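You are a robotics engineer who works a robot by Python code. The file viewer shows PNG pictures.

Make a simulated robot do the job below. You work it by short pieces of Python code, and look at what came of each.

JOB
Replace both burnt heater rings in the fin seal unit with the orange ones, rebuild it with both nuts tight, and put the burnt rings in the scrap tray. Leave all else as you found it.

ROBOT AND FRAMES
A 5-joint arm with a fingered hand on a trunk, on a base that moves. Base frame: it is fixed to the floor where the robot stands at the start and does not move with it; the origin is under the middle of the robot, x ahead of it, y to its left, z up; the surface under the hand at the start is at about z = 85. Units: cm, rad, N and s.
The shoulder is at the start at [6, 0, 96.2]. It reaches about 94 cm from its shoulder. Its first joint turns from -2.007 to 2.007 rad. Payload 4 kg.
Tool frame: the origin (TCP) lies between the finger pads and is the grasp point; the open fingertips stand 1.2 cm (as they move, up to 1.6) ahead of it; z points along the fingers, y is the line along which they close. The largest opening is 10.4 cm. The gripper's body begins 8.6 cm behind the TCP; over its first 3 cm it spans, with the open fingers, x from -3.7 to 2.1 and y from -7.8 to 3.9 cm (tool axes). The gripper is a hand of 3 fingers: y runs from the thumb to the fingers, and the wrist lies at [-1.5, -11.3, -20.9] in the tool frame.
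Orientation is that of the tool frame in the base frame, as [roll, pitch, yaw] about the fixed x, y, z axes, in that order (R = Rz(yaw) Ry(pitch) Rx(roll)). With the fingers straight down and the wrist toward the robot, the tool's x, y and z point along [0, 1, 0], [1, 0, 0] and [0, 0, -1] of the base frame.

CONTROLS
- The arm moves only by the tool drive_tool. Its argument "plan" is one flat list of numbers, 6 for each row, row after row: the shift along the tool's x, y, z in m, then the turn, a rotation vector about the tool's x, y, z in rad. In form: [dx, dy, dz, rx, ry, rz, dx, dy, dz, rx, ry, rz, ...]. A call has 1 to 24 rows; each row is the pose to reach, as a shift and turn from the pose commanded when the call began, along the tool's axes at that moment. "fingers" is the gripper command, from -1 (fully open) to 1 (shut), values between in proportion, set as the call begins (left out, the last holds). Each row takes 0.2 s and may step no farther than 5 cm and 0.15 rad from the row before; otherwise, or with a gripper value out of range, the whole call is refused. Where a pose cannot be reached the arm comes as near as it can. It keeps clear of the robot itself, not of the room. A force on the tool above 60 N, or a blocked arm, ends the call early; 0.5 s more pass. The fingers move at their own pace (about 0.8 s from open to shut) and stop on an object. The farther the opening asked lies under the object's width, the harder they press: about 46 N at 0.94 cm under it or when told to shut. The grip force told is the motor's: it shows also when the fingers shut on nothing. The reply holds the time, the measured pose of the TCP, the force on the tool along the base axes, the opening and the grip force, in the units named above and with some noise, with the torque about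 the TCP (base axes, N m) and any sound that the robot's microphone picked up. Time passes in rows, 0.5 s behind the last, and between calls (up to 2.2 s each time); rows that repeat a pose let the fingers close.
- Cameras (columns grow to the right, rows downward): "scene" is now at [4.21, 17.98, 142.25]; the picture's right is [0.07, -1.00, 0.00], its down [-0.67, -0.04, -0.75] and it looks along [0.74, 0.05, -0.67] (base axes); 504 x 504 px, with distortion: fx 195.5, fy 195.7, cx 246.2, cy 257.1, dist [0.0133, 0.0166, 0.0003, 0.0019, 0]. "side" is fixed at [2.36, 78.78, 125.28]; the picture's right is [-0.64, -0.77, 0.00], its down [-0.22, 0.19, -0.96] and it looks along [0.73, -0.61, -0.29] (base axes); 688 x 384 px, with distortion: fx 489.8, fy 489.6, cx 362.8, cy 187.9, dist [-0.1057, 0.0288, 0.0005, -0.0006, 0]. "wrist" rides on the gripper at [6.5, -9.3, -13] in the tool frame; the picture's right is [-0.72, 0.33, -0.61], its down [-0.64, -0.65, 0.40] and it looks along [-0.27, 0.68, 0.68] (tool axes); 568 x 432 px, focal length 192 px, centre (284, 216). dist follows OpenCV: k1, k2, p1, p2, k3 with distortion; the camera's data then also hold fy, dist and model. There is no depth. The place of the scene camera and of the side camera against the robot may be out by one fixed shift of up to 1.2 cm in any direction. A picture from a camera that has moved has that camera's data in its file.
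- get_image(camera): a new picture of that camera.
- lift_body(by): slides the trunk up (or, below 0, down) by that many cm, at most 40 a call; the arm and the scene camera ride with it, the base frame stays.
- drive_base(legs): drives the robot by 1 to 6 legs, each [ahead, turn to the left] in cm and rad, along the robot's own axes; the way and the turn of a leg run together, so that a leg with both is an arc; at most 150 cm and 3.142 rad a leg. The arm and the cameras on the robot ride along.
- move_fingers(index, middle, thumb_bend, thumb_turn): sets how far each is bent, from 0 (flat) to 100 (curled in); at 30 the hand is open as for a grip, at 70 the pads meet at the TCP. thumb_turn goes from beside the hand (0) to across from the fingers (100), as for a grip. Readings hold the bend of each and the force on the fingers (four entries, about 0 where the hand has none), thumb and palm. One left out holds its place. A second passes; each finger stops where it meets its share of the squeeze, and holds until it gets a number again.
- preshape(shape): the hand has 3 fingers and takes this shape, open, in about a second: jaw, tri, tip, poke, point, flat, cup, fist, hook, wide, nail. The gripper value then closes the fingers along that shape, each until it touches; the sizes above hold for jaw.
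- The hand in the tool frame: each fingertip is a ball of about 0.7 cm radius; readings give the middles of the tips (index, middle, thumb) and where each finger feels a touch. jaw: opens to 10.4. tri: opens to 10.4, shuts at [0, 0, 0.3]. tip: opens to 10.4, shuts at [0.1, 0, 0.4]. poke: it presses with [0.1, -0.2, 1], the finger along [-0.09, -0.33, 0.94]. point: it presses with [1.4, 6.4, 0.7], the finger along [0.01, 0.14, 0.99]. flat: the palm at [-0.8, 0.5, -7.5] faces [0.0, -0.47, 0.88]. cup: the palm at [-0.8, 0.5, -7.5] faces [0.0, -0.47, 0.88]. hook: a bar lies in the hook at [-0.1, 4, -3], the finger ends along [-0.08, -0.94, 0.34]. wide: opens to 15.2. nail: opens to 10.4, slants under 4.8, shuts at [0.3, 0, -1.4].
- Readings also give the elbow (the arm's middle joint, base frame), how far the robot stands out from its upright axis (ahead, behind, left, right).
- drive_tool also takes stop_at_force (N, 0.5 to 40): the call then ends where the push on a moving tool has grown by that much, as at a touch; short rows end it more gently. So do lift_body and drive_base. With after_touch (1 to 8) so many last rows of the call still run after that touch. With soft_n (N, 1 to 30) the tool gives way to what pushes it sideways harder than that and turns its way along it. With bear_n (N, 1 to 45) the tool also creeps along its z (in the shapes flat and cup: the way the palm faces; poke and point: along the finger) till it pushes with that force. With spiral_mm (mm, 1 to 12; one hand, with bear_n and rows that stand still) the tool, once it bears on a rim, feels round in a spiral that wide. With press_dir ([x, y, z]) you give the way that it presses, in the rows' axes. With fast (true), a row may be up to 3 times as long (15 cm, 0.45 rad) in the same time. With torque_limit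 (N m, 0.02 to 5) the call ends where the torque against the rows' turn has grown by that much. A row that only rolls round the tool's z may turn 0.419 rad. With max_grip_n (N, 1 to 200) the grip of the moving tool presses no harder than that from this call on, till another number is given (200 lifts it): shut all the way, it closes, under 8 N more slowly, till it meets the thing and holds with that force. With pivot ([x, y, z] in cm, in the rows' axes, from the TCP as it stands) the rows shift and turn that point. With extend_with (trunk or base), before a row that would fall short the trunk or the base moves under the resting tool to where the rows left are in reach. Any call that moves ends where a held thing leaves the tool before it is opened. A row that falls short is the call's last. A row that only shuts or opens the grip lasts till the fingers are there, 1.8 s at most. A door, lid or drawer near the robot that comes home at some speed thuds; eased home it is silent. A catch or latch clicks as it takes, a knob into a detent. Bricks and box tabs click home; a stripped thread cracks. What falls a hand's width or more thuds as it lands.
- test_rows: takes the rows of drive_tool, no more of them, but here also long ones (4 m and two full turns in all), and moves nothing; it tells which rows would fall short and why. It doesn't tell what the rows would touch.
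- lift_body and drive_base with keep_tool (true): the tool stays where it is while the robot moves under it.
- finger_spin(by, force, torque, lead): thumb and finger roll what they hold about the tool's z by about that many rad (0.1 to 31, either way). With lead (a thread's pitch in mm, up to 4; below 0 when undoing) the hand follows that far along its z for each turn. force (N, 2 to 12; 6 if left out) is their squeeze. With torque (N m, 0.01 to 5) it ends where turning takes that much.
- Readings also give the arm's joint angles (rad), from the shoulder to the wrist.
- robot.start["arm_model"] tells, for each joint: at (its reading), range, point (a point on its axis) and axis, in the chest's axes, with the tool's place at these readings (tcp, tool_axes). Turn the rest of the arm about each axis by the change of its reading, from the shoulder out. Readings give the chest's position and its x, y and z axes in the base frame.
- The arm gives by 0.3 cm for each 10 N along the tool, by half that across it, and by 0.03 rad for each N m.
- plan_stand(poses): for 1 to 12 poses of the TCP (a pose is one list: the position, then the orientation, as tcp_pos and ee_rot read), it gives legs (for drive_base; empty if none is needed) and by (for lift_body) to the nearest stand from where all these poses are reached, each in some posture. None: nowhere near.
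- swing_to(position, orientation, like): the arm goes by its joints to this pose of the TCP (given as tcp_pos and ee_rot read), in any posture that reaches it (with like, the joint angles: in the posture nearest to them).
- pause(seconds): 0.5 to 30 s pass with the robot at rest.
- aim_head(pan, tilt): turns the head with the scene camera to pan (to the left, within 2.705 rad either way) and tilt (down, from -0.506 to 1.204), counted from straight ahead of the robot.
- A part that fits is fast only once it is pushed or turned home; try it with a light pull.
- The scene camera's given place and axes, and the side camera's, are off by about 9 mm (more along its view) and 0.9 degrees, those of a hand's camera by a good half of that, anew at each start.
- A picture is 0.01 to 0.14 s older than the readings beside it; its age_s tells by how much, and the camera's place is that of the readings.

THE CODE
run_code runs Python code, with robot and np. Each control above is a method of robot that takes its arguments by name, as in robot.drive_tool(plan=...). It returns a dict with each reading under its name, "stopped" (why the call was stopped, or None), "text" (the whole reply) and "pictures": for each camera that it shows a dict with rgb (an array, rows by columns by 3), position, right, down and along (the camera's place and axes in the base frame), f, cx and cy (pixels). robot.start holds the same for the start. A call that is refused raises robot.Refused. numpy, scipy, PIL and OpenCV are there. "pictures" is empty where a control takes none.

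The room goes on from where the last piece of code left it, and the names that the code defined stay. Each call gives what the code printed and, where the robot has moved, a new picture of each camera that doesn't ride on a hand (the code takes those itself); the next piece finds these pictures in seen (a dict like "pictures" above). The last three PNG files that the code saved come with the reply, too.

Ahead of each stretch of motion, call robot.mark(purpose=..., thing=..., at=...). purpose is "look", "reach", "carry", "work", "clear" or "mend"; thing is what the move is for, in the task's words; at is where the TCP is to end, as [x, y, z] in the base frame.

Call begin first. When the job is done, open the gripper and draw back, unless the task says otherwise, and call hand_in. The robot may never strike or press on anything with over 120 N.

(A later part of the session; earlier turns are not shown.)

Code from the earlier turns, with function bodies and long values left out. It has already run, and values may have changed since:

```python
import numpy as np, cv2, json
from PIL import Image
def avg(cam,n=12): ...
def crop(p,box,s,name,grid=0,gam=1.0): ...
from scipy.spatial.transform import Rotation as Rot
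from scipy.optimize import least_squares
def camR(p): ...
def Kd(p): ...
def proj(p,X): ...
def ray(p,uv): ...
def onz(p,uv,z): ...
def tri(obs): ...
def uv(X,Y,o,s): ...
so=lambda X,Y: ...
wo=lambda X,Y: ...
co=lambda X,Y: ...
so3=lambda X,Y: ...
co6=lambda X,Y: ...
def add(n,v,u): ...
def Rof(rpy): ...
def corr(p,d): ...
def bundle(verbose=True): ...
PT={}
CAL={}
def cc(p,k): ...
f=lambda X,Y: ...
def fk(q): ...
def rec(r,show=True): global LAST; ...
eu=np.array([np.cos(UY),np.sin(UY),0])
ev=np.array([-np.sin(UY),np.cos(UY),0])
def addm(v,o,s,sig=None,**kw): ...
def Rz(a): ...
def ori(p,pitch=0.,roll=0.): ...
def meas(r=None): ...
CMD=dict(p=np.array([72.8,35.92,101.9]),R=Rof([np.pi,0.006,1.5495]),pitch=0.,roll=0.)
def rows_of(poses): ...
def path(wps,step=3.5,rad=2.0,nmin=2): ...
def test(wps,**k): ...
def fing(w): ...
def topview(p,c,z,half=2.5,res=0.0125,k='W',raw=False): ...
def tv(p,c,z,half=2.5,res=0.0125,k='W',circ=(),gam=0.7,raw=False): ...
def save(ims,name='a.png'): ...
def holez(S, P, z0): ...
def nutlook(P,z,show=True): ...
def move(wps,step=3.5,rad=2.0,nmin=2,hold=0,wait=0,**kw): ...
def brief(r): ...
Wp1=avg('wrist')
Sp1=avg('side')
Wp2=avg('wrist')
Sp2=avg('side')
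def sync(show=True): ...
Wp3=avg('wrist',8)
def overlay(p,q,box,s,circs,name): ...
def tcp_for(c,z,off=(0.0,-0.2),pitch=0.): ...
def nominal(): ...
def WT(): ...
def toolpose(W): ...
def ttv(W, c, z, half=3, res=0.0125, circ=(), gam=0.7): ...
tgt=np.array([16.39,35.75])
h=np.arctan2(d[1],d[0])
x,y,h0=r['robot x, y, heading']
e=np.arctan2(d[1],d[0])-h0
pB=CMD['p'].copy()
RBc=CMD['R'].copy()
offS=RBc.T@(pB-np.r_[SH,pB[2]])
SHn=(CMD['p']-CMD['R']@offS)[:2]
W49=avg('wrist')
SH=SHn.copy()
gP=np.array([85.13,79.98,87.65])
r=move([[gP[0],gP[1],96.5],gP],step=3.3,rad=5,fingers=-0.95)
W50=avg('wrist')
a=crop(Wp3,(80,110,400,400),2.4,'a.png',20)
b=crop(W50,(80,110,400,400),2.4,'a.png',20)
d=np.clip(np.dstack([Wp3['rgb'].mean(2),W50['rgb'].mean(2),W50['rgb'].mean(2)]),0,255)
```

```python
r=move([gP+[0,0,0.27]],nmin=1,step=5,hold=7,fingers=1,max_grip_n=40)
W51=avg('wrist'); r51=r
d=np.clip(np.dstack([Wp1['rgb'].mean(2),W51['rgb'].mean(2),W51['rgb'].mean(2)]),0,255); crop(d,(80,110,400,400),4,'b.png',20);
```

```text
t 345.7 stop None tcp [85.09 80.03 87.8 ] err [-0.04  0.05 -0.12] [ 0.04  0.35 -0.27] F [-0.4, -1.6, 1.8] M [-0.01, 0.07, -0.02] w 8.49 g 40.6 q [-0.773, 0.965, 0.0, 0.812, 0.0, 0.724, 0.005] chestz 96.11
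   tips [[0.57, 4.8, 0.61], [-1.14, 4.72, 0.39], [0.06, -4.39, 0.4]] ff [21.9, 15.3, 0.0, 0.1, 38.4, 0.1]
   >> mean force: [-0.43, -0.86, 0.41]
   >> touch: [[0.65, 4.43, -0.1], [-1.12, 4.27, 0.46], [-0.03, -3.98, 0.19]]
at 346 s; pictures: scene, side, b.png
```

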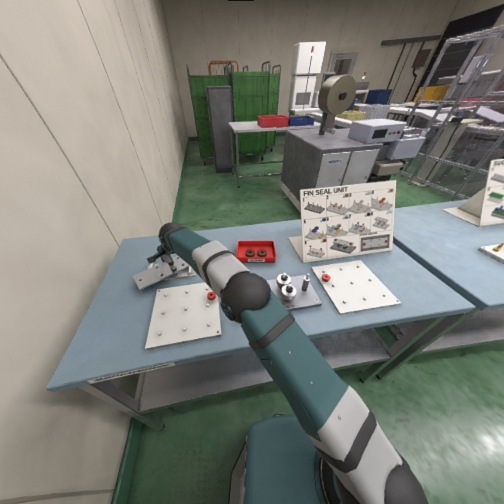

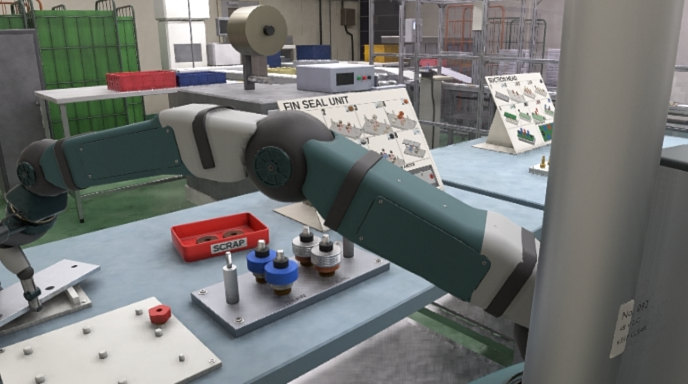

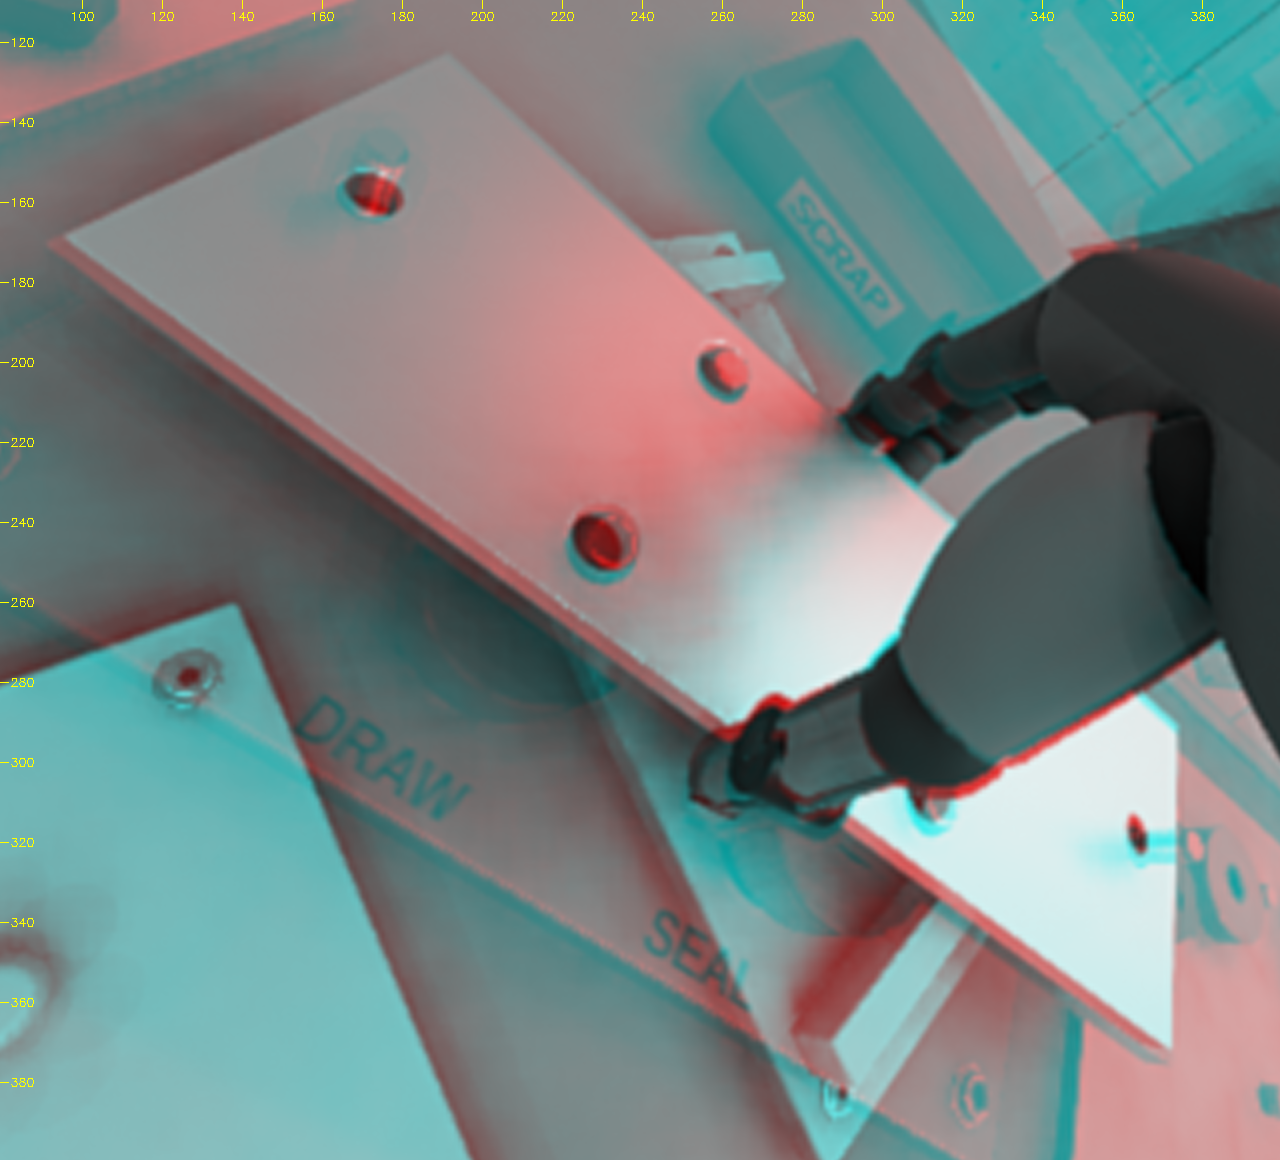

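```python
hP=np.array([67.0,40.92,95.9])-0.33*eu
robot.mark(purpose='carry',thing='top plate',at=[float(hP[0]),float(hP[1]),92.9])
r=move([[gP[0],gP[1],97],[hP[0],hP[1],98.2],hP],step=3.0,rad=4,wait=1,hold=1)
W52=avg('wrist',16); S52=avg('side',16); r52=r
crop(W52,(60,100,420,420),3.6,'a.png',20); crop(S52,(190,170,400,300),6,'b.png',10)
```

```text
t 350.4 stop None tcp [66.69 40.92 95.79] err [ 0.02  0.02 -0.11] [ 0.01 -0.09 -0.07] F [0.2, -0.1, -3.8] M [0.01, 0.05, 0.0] w 8.53 g 39.8 q [-0.26, -0.105, 0.0, 2.171, 0.0, 0.426, 0.0] chestz 96.11
   tips [[0.57, 4.8, 0.61], [-1.14, 4.72, 0.39], [0.06, -4.39, 0.4]] ff [21.2, 15.5, 0.0, 0.0, 37.2, 0.0]
   >> touch: [[0.62, 4.42, 0.04], [-1.18, 4.4, 0.41], [0.03, -3.97, 0.17]]
at 350 s; pictures: scene, side, a.png, b.png
```

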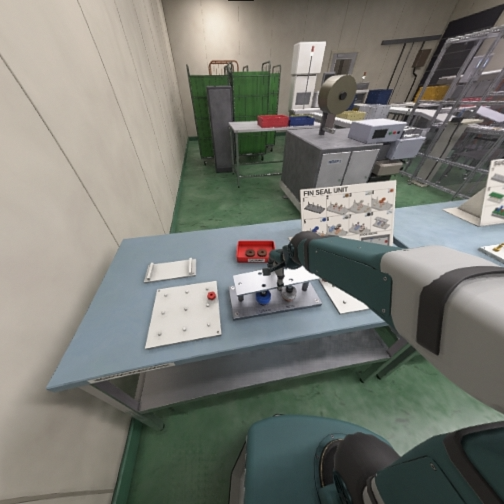

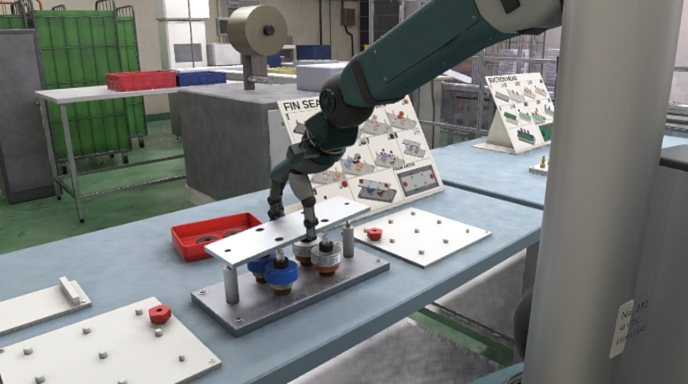

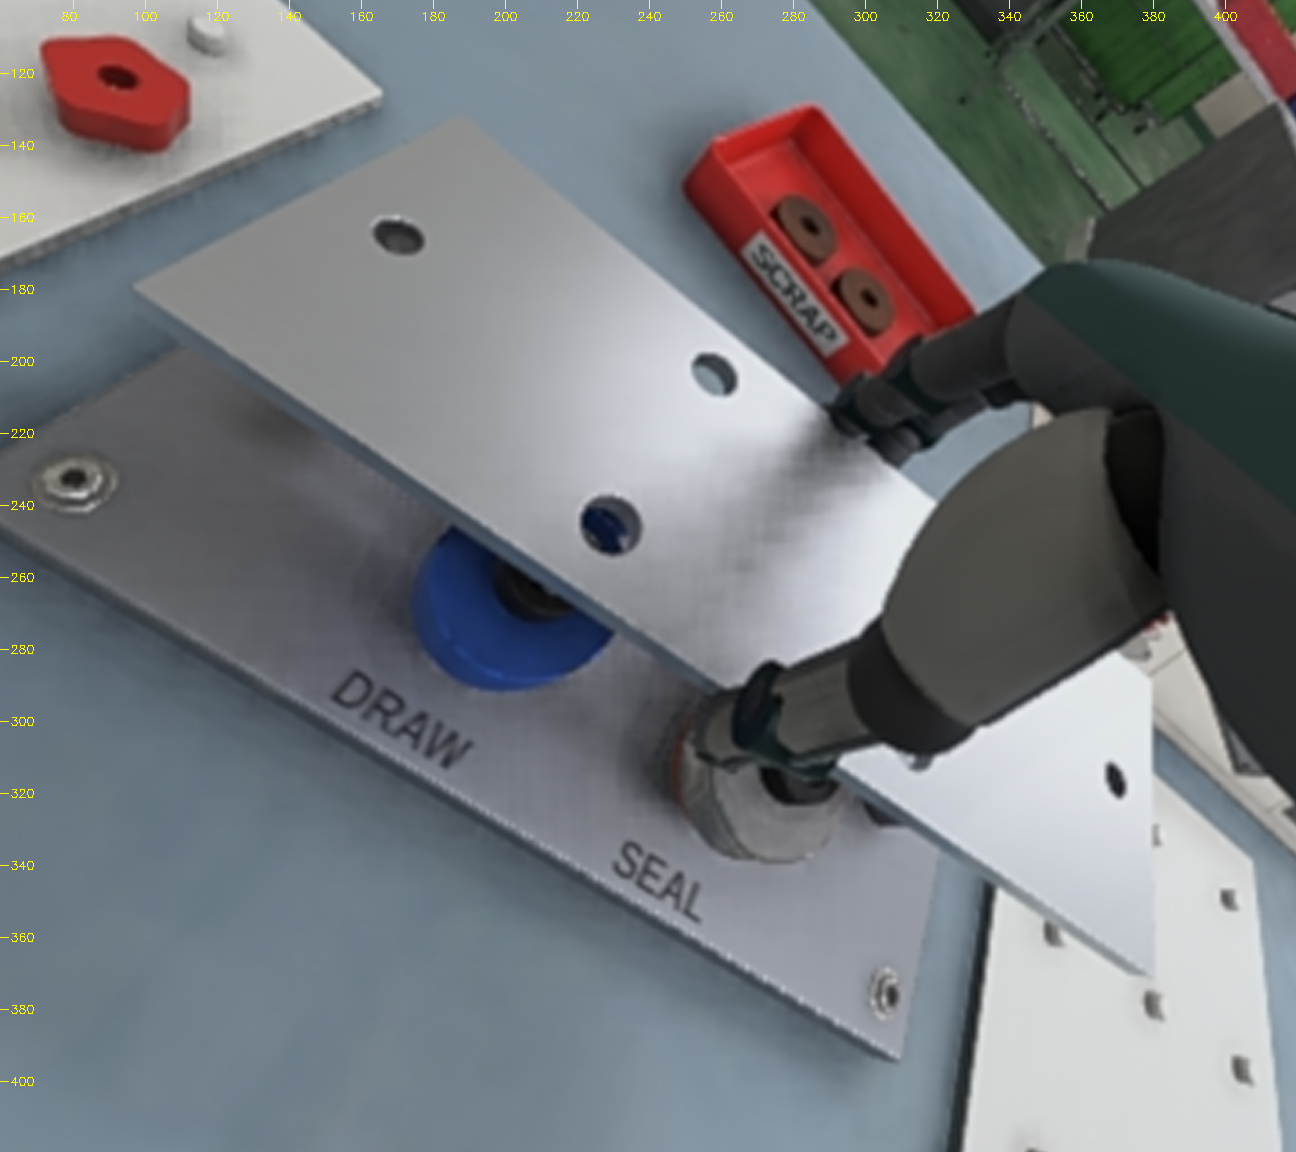

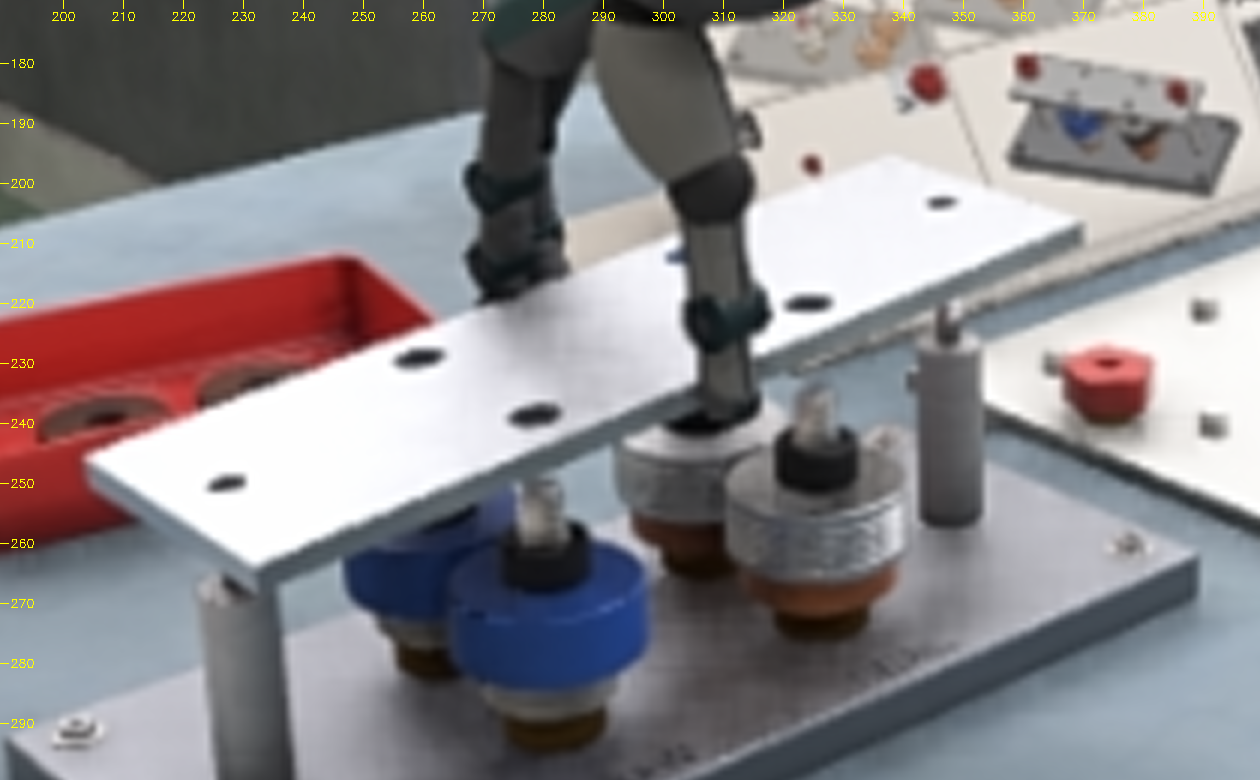

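```python
from scipy.ndimage import map_coordinates, gaussian_filter
# plate frame: origin centre of top face, x=u (depth), y=v (left)
yaw0=np.radians(3.8); R0=Rz(yaw0); P0=np.mean([PT[n] for n in ('pBL','pFL','pFR','pBR')],0)
for n in ('pBL','pFL','pFR','pBR','studL','studR','nutL','nutR','shLB','shLF','shRB','shRF'): print(n,(R0.T@(PT[n]-P0)).round(2))
def edgepts(img,U,N,rng=2.0,sg=0.6):
    g=np.stack([gaussian_filter(np.asarray(img,float)[...,c],sg) for c in range(3)],-1)
    t=np.arange(-rng-1,rng+1.01,0.1); Pn=U[:,None,:]+t[None,:,None]*N[:,None,:]
    v=np.stack([map_coordinates(g[...,c],[Pn[...,1],Pn[...,0]],order=3,mode='nearest') for c in range(3)],-1)
    d=np.linalg.norm(v[:,10:]-v[:,:-10],axis=2); tt=t[5:-5]; m=np.abs(tt)<=rng; d=d[:,m]; tt=tt[m]
    i=d.argmax(1); ok=(i>0)&(i<len(tt)-1)&(d.max(1)>3)
    return U+tt[i][:,None]*N,ok,d.max(1)
def seg(a,b,n): 
    a=np.array(a,float);b=np.array(b,float); t=np.linspace(0,1,n)[:,None]; return a+t*(b-a),np.tile((b-a)/np.linalg.norm(b-a),(n,1))
def circ(c,rad,n=16,a0=0,a1=2*np.pi):
    t=np.linspace(a0,a1,n,endpoint=False); return np.c_[c[0]+rad*np.cos(t),c[1]+rad*np.sin(t),np.full(n,c[2] if len(c)>2 else 0.)],np.c_[-np.sin(t),np.cos(t),0*t]
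def cat(*a): return np.vstack([x[0] for x in a]),np.vstack([x[1] for x in a])
def draw(img,box,s,U,name,U2=None):
    b=crop(img,box,s,name,20,0.8)
    for u_ in U: cv2.circle(b,tuple(np.int32(((u_-box[:2]+0.5)*s-0.5)*16)),20,(0,255,0),-1,cv2.LINE_AA,4)
    if U2 is not None:
        for u_ in U2: cv2.circle(b,tuple(np.int32(((u_-box[:2]+0.5)*s-0.5)*16)),16,(255,0,255),-1,cv2.LINE_AA,4)
    Image.fromarray(b).save(name); return b
crop(W52,(150,145,200,185),16,'a.png',10,0.6); crop(S52,(200,235,260,285),16,'b.png',10)
```

```text
pBL [ 4.25 13.47 -0.  ]
pFL [-4.200e+00  1.347e+01 -1.000e-02]
pFR [ -4.21 -13.48  -0.  ]
pBR [ 4.160e+00 -1.346e+01  1.000e-02]
studL [-0.03 11.82  1.53]
studR [ 1.000e-02 -1.182e+01  1.530e+00]
nutL [ 0.08 11.78  1.87]
nutR [ -0.02 -11.76   1.88]
shLB [2.68 4.51 0.43]
shLF [-2.6   4.52  0.46]
shRB [ 2.67 -4.49  0.45]
shRF [-2.63 -4.48  0.45]
at 350 s; pictures: a.png, b.png
```

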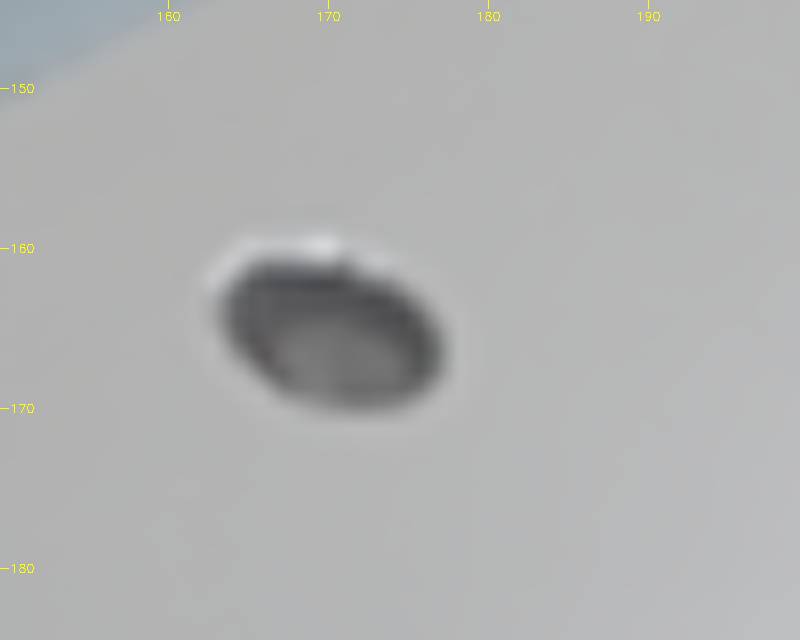

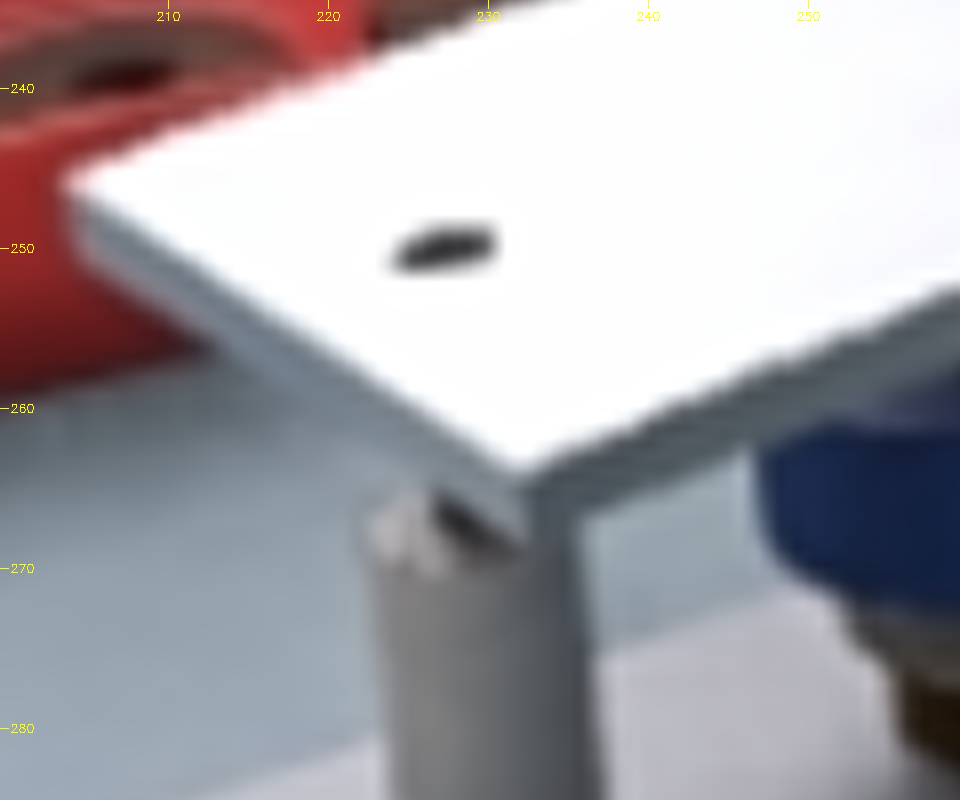

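```python
a_,b_=4.21,13.47
PLW=cat(seg((-a_,12.8,0),(-a_,2,0),14),seg((-a_,-4.5,0),(-a_,-12.5,0),10),seg((-3.7,b_,0),(3.7,b_,0),10),seg((a_,12.8,0),(a_,2,0),14),seg((-3.7,-b_,0),(2.5,-b_,0),10),
        circ((0,11.8),0.51,12),circ((0,-11.8),0.51,10),circ((2.65,4.5),0.71,12),circ((-2.65,4.5),0.71,12))
PLS=cat(seg((-a_,12.8,0),(-a_,2,0),12),seg((-a_,-2.5,0),(-a_,-12.5,0),12),seg((-3.7,b_,0),(3.7,b_,0),10),seg((a_,12.8,0),(a_,3,0),10))
HOL=np.array([[0,11.8,0],[0,-11.8,0],[2.65,4.5,0],[-2.65,4.5,0],[-2.65,-4.5,0]])
def lerp(a,b,t): return PT[a]+t*(PT[b]-PT[a])
STW=cat(seg(lerp('bFL','bFR',0.08),lerp('bFL','bFR',0.95),20),seg(lerp('bFL','bBL',0.15),lerp('bFL','bBL',0.3),4),seg(lerp('bFR','bBR',0.05),lerp('bFR','bBR',0.3),5),
        seg(lerp('lBR','lFR',0.04),lerp('lBR','lFR',0.45),8),seg(lerp('lBR','lBL',0.04),lerp('lBR','lBL',0.2),5))
def blob(img,u,rx,ry,ch=None):
    g=np.asarray(img,np.float32).mean(2); s=8
    x0,y0=int(u[0])-14,int(u[1])-14; im=cv2.resize(g[y0:y0+29,x0:x0+29],None,fx=s,fy=s,interpolation=cv2.INTER_CUBIC)
    ys,xs=np.mgrid[:29*s,:29*s]; xs=(xs+0.5)/s-0.5+x0; ys=(ys+0.5)/s-0.5+y0; u=np.array(u,float)
    for it in range(6):
        m=((xs-u[0])/rx)**2+((ys-u[1])/ry)**2<1; v=im[m]; w=np.clip((v.min()+np.percentile(v,90))/2-v,0,None)
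        u=np.array([(w*xs[m]).sum(),(w*ys[m]).sum()])/w.sum()
    return u
def platefit(W,S,x0,seated=False,name=None,rngs=(4,2.5,1.5,1.2)):
    x=np.r_[x0,np.zeros(6)]; Sq=cc(S,'S')
    def pw(x,X): return P0+(R0@(x[:3][:,None]+Rot.from_rotvec(x[3:6]).as_matrix()@X.T)).T
    wq=lambda x:corr(W,CAL['W']+x[6:])
    nW=len(PLW[0]) if not seated else 58
    for rng in rngs:
        items=[]
        for key,img,cam,X,T,mv in (('pw',W,wq,PLW[0][:nW],PLW[1][:nW],1),('ps',S,lambda x:Sq,PLS[0],PLS[1],1),('st',W,wq,STW[0],STW[1],0)):
            F=(lambda x,X,cam=cam:proj(cam(x),pw(x,X))) if mv else (lambda x,X,cam=cam:proj(cam(x),X))
            U=F(x,X); t=F(x,X+0.01*T)-U; t/=np.linalg.norm(t,axis=1)[:,None]; N=np.c_[-t[:,1],t[:,0]]
            E,ok,dm=edgepts(img['rgb'],U,N,min(rng,2.0) if key!='pw' else rng); items.append((key,F,X[ok],E[ok],N[ok]))
        HS=None if seated else np.array([blob(S['rgb'],u,5.5,3.2) for u in proj(Sq,pw(x,HOL))])
        SP=[(PT[n],blob(W['rgb'],proj(wq(x),PT[n])[0],*rr)) for n,rr in (('sFL',(5,4)),('sFR',(3,3.5)),('pkL',(8,5.5)))]
        def f(x):
            r=[((F(x,X)-E)*N).sum(1)/0.35 for k,F,X,E,N in items]
            if HS is not None: r.append((proj(Sq,pw(x,HOL))-HS).ravel()/0.15)
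            r+=[(proj(wq(x),P)[0]-u)/0.3 for P,u in SP]
            r.append(x[6:]/np.r_[[0.1]*3,[0.002]*3]); return np.concatenate(r)
        x=least_squares(f,x,loss='cauchy',f_scale=1.5,x_scale='jac').x
    print('pose',x[:3].round(3),np.degrees(x[3:6]).round(2),'cam',x[6:9].round(2),np.degrees(x[9:]).round(2),'rms',[(k,len(X),np.round(np.median(np.abs(((F(x,X)-E)*N).sum(1))),2)) for k,F,X,E,N in items])
    if HS is not None: print('   side holes res',(proj(Sq,pw(x,HOL))-HS).round(2).tolist())
    B=(x[:3][:,None]+Rot.from_rotvec(x[3:6]).as_matrix()@np.array([[0,11.8,-0.6],[0,-11.8,-0.6]]).T).T-[[0,11.8,-0.6],[0,-11.8,-0.6]]
    print('   left hole off',B[0].round(2),'right hole off',B[1].round(2))
    if name:
        it={k:(F(x,X),E) for k,F,X,E,N in items}
        draw(W,(60,100,420,420),3.6,np.vstack([it['pw'][0],it['st'][0]]),name,np.vstack([it['pw'][1],it['st'][1]]))
    return x,B
xs0,_=platefit(Wp1,Sp1,np.zeros(6),seated=True,rngs=(2,1.5,1.2))
xs1,_=platefit(Wp2,Sp2,np.r_[0,0,3.1,0,0,0],name='b.png')
x52,B52=platefit(W52,S52,np.r_[0,0,2.7,np.radians(-3),0,0],name='a.png')
```

```text
pose [0.002 0.013 0.018] [-0.07 -0.04 -0.14] cam [ 0.07  0.   -0.09] [-0.05  0.01 -0.13] rms [('pw', 58, np.float64(0.1)), ('ps', 44, np.float64(0.09)), ('st', 40, np.float64(0.19))]
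   left hole off [0.03 0.01 0.  ] right hole off [-0.03  0.01  0.03]
pose [5.100e-02 3.000e-03 3.133e+00] [-0.96  0.14 -0.17] cam [-0.14  0.02 -0.06] [ 0.03 -0.02 -0.02] rms [('pw', 104, np.float64(0.2)), ('ps', 44, np.float64(0.1)), ('st', 39, np.float64(0.19))]
   side holes res [[0.16, 0.05], [-0.01, 0.0], [0.03, 0.13], [0.0, 0.08], [-0.09, 0.13]]
   left hole off [ 0.08 -0.01  2.94] right hole off [ 0.02 -0.01  3.33]
pose [-0.015  0.117  2.805] [-3.93 -0.29  0.42] cam [-0.15 -0.02 -0.01] [-0.23 -0.08 -0.04] rms [('pw', 104, np.float64(0.19)), ('ps', 44, np.float64(0.18)), ('st', 41, np.float64(0.12))]
   side holes res [[0.06, 0.31], [0.09, 0.04], [0.13, 0.13], [-0.05, 0.12], [-0.04, 0.1]]
   left hole off [-0.1   0.05  2.  ] right hole off [0.07 0.1  3.62]
at 350 s; pictures: b.png, a.png
```

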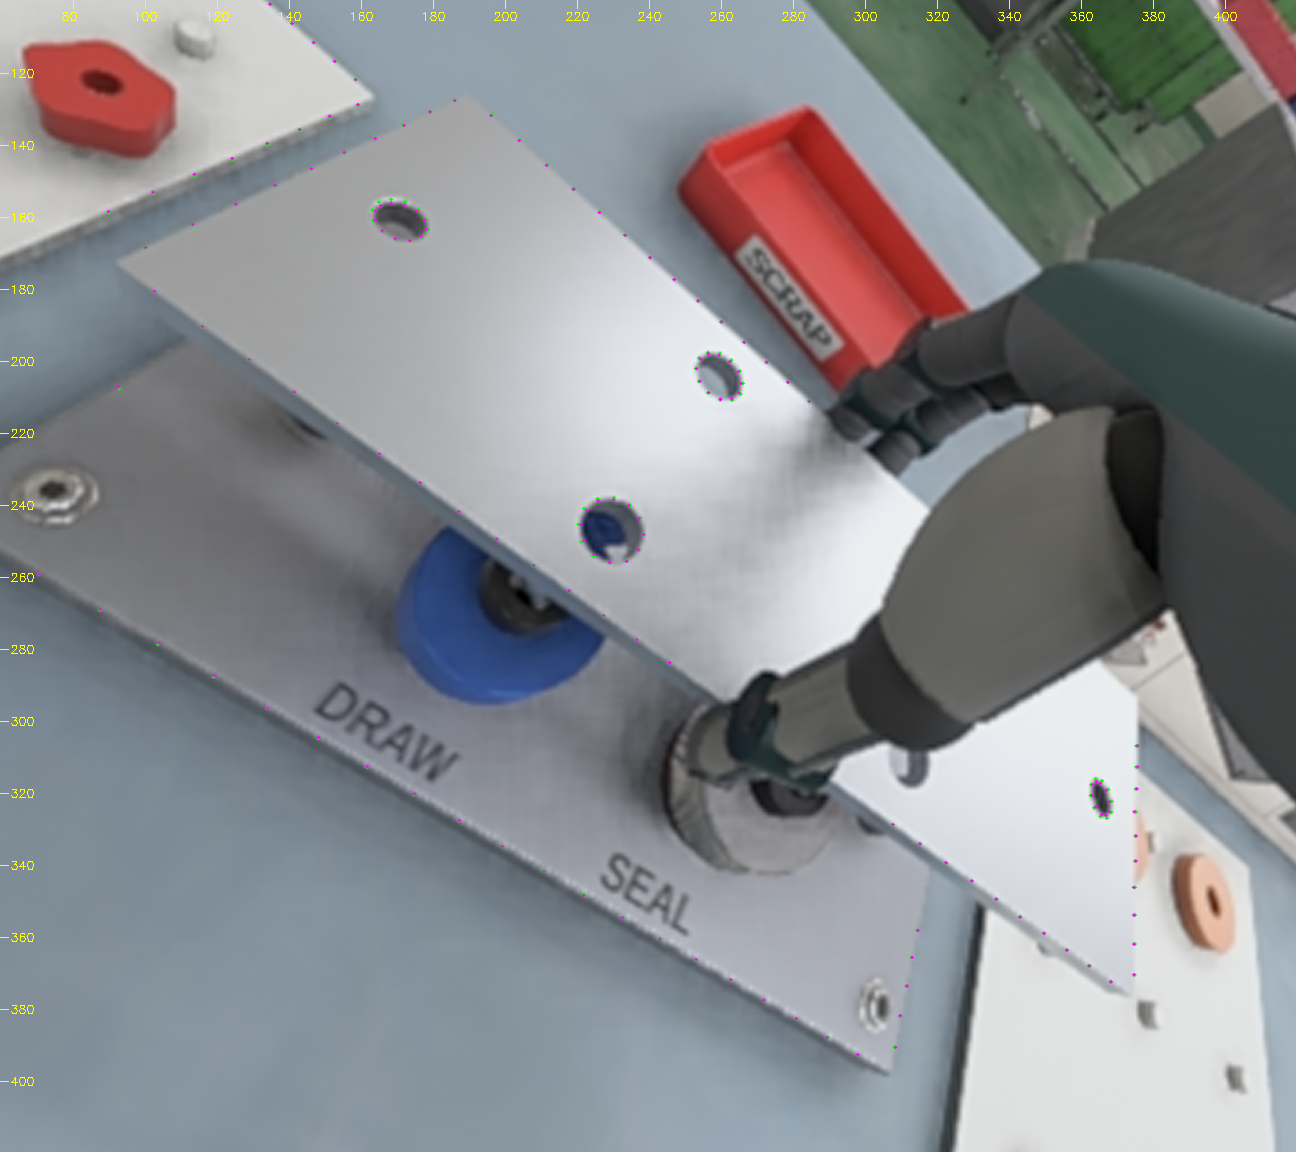

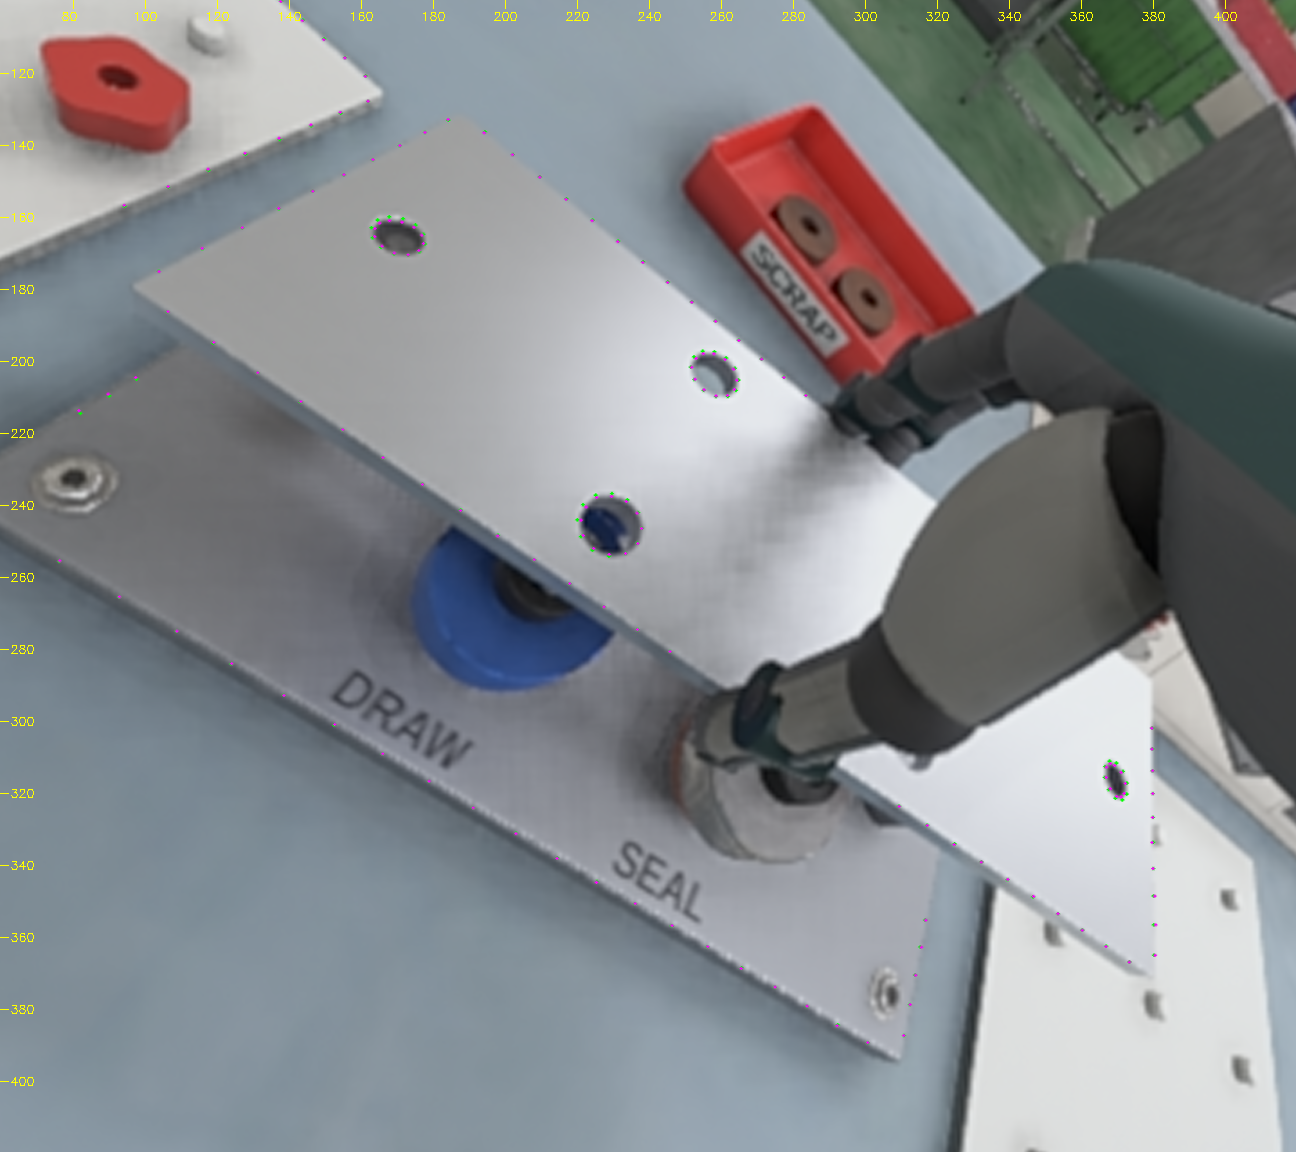

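```python
def droll(th): return np.degrees(Rot.from_matrix(ori(CMD['p'],0,CMD['roll']+th)@ori(CMD['p'],0,CMD['roll']).T).as_rotvec())
print(droll(0.012))
t=CMD['p']+0.03*eu-0.06*ev
r=move([np.r_[t-[0,0,0.2],0,0.012],np.r_[t-[0,0,1.15],0,0.012]],step=0.4,rad=0.1,stop_at_force=6)
W53=avg('wrist',16); S53=avg('side',16); r53=r
x53,B53=platefit(W53,S53,x52[:6]+[0.03,-0.06,-1.1,0.007,0,-0.009],name='a.png')
crop(S53,(190,180,400,300),6,'b.png',10);
```

```text
[ 0.41244332  0.03307682 -0.60361641]
t 351.6 stop None tcp [66.75 40.92 94.58] err [ 0.04  0.08 -0.17] [-0.12 -0.16  0.03] F [0.3, -0.1, -4.2] M [-0.03, 0.03, 0.01] w 8.53 g 40.3 q [-0.258, -0.089, 0.0, 2.192, 0.0, 0.389, 0.01] chestz 96.11
   tips [[0.57, 4.8, 0.61], [-1.14, 4.72, 0.39], [0.06, -4.39, 0.4]] ff [21.3, 15.5, 0.1, 0.0, 37.2, 0.1]
   >> touch: [[0.6, 4.4, -0.01], [-1.1, 4.37, 0.38], [0.04, -4.04, 0.18]]
pose [0.046 0.023 1.664] [-3.28 -0.25 -0.23] cam [-0.    0.05 -0.09] [-0.05 -0.13  0.11] rms [('pw', 98, np.float64(0.19)), ('ps', 44, np.float64(0.1)), ('st', 40, np.float64(0.2))]
   side holes res [[1.42, 0.69], [-0.07, 0.13], [0.18, 0.14], [0.07, 0.08], [0.02, 0.02]]
   left hole off [ 0.1  -0.03  0.99] right hole off [-0.    0.01  2.34]
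at 352 s; pictures: scene, side, a.png, b.png
```

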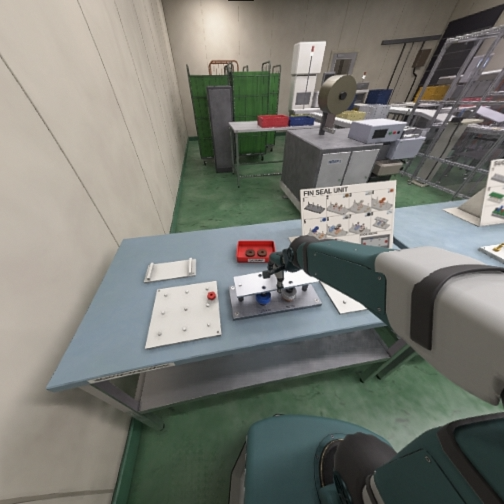

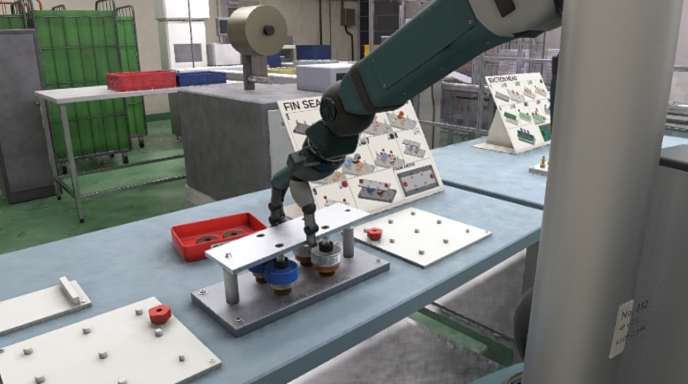

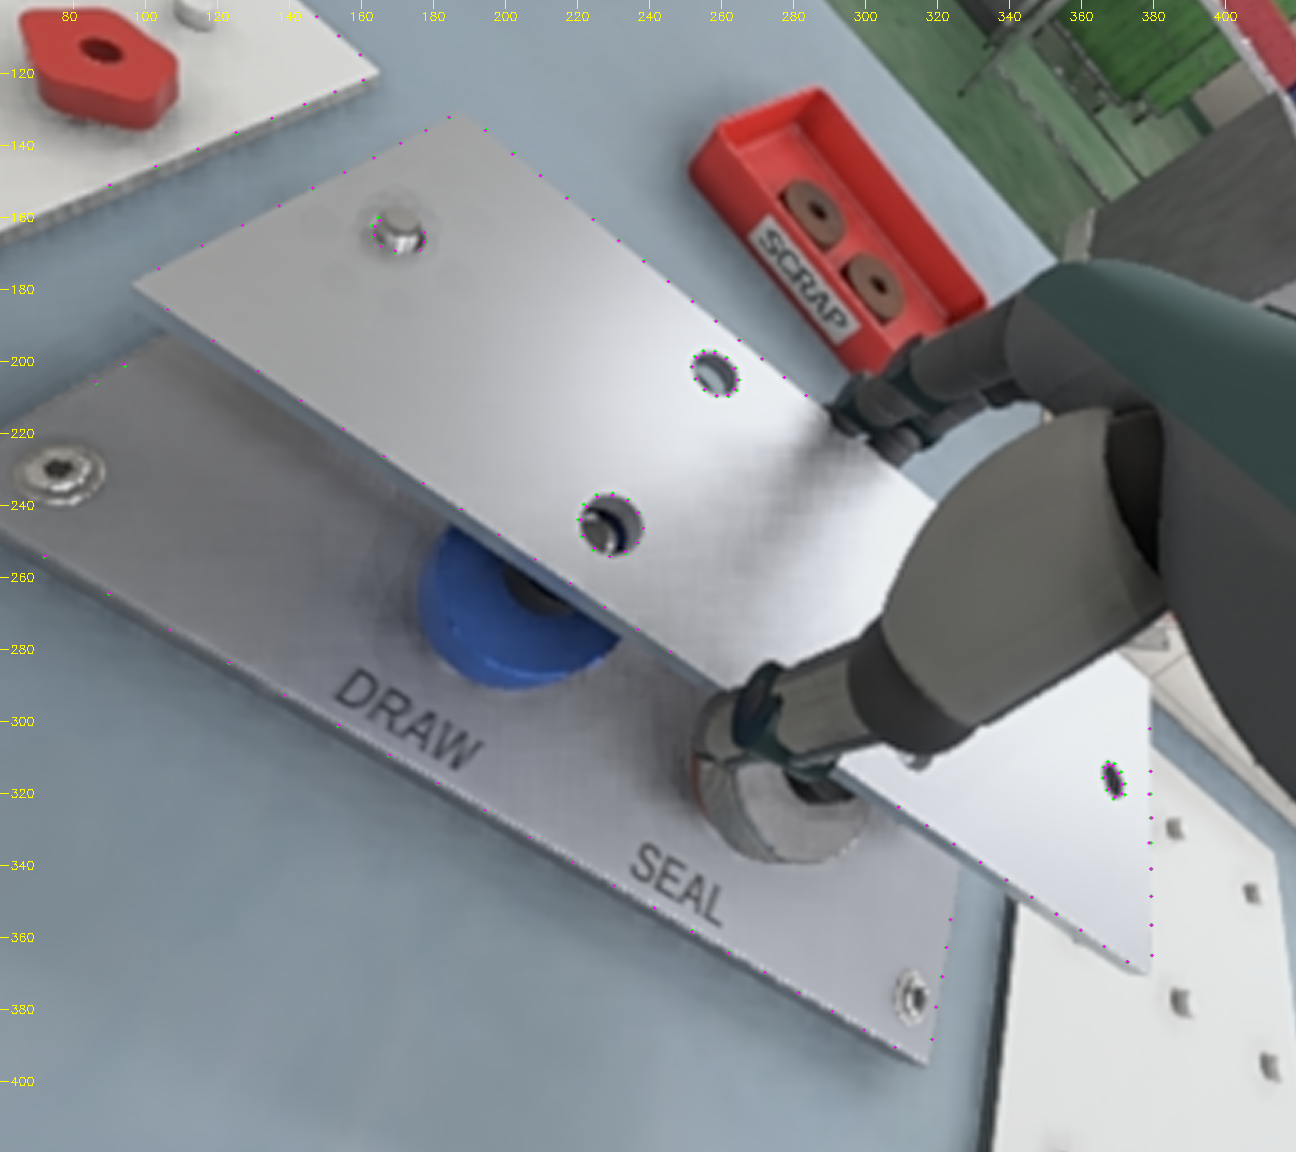

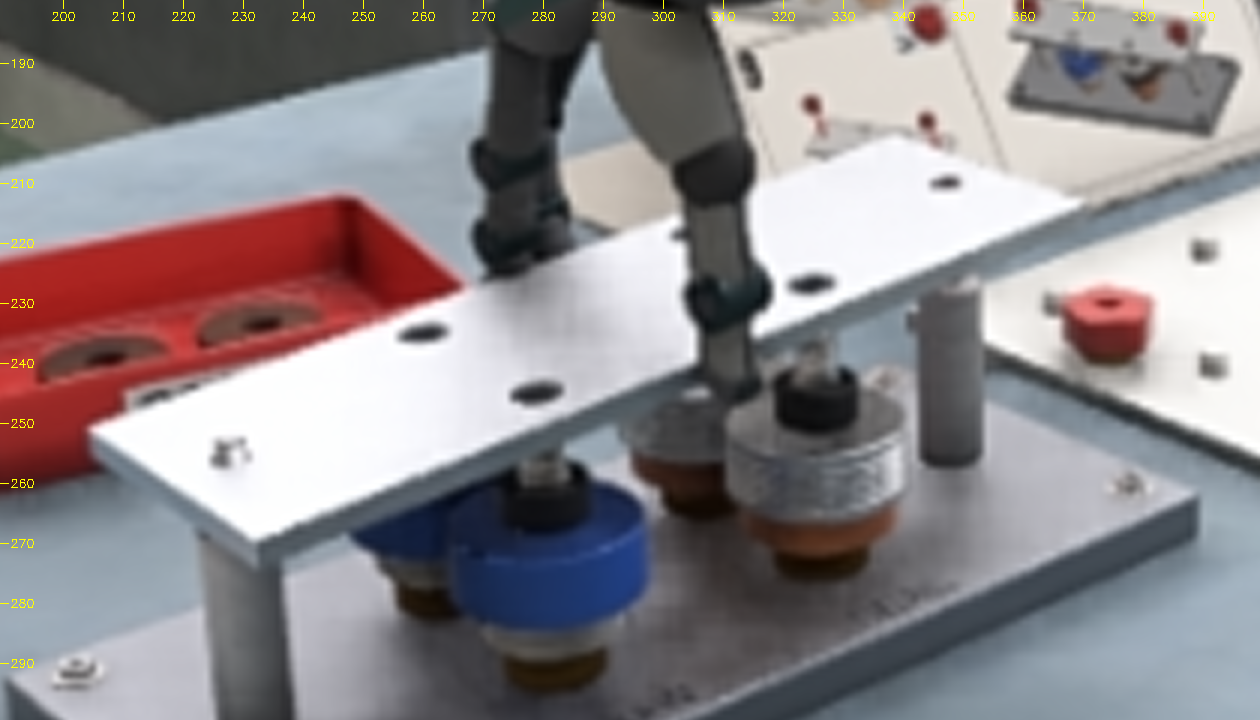

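```python
t=CMD['p'].copy()
r=move([np.r_[t-[0,0,0.8],0,0.012]],step=0.3,stop_at_force=3)
W54=avg('wrist',12); S54=avg('side',12)
x54,B54=platefit(W54,S54,x53[:6]+[0,0,-0.8,0,0,0],seated=True,rngs=(3,2,1.5,1.2))
crop(W54,(60,100,420,420),3.6,'a.png',20); crop(S54,(190,180,400,300),6,'b.png',10);
```

```text
t 352.8 stop None tcp [66.72 40.94 93.88] err [ 0.01  0.1  -0.07] [-0.12 -0.16  0.15] F [-1.4, 0.5, -3.1] M [-0.02, 0.06, 0.01] w 8.51 g 40.0 q [-0.258, -0.077, 0.0, 2.203, 0.0, 0.367, 0.01] chestz 96.11
   tips [[0.57, 4.8, 0.61], [-1.14, 4.72, 0.39], [0.06, -4.39, 0.4]] ff [20.4, 15.3, 0.0, 0.0, 37.6, 0.1]
   >> touch: [[0.55, 4.4, 0.01], [-1.06, 4.4, 0.35], [0.03, -3.96, 0.22]]
pose [0.074 0.04  0.889] [-3.29 -0.14 -0.04] cam [0.05 0.14 0.03] [-0.03 -0.03  0.07] rms [('pw', 57, np.float64(0.09)), ('ps', 44, np.float64(0.1)), ('st', 40, np.float64(0.19))]
   left hole off [ 0.08 -0.01  0.21] right hole off [0.07 0.03 1.57]
at 353 s; pictures: scene, side, a.png, b.png
```

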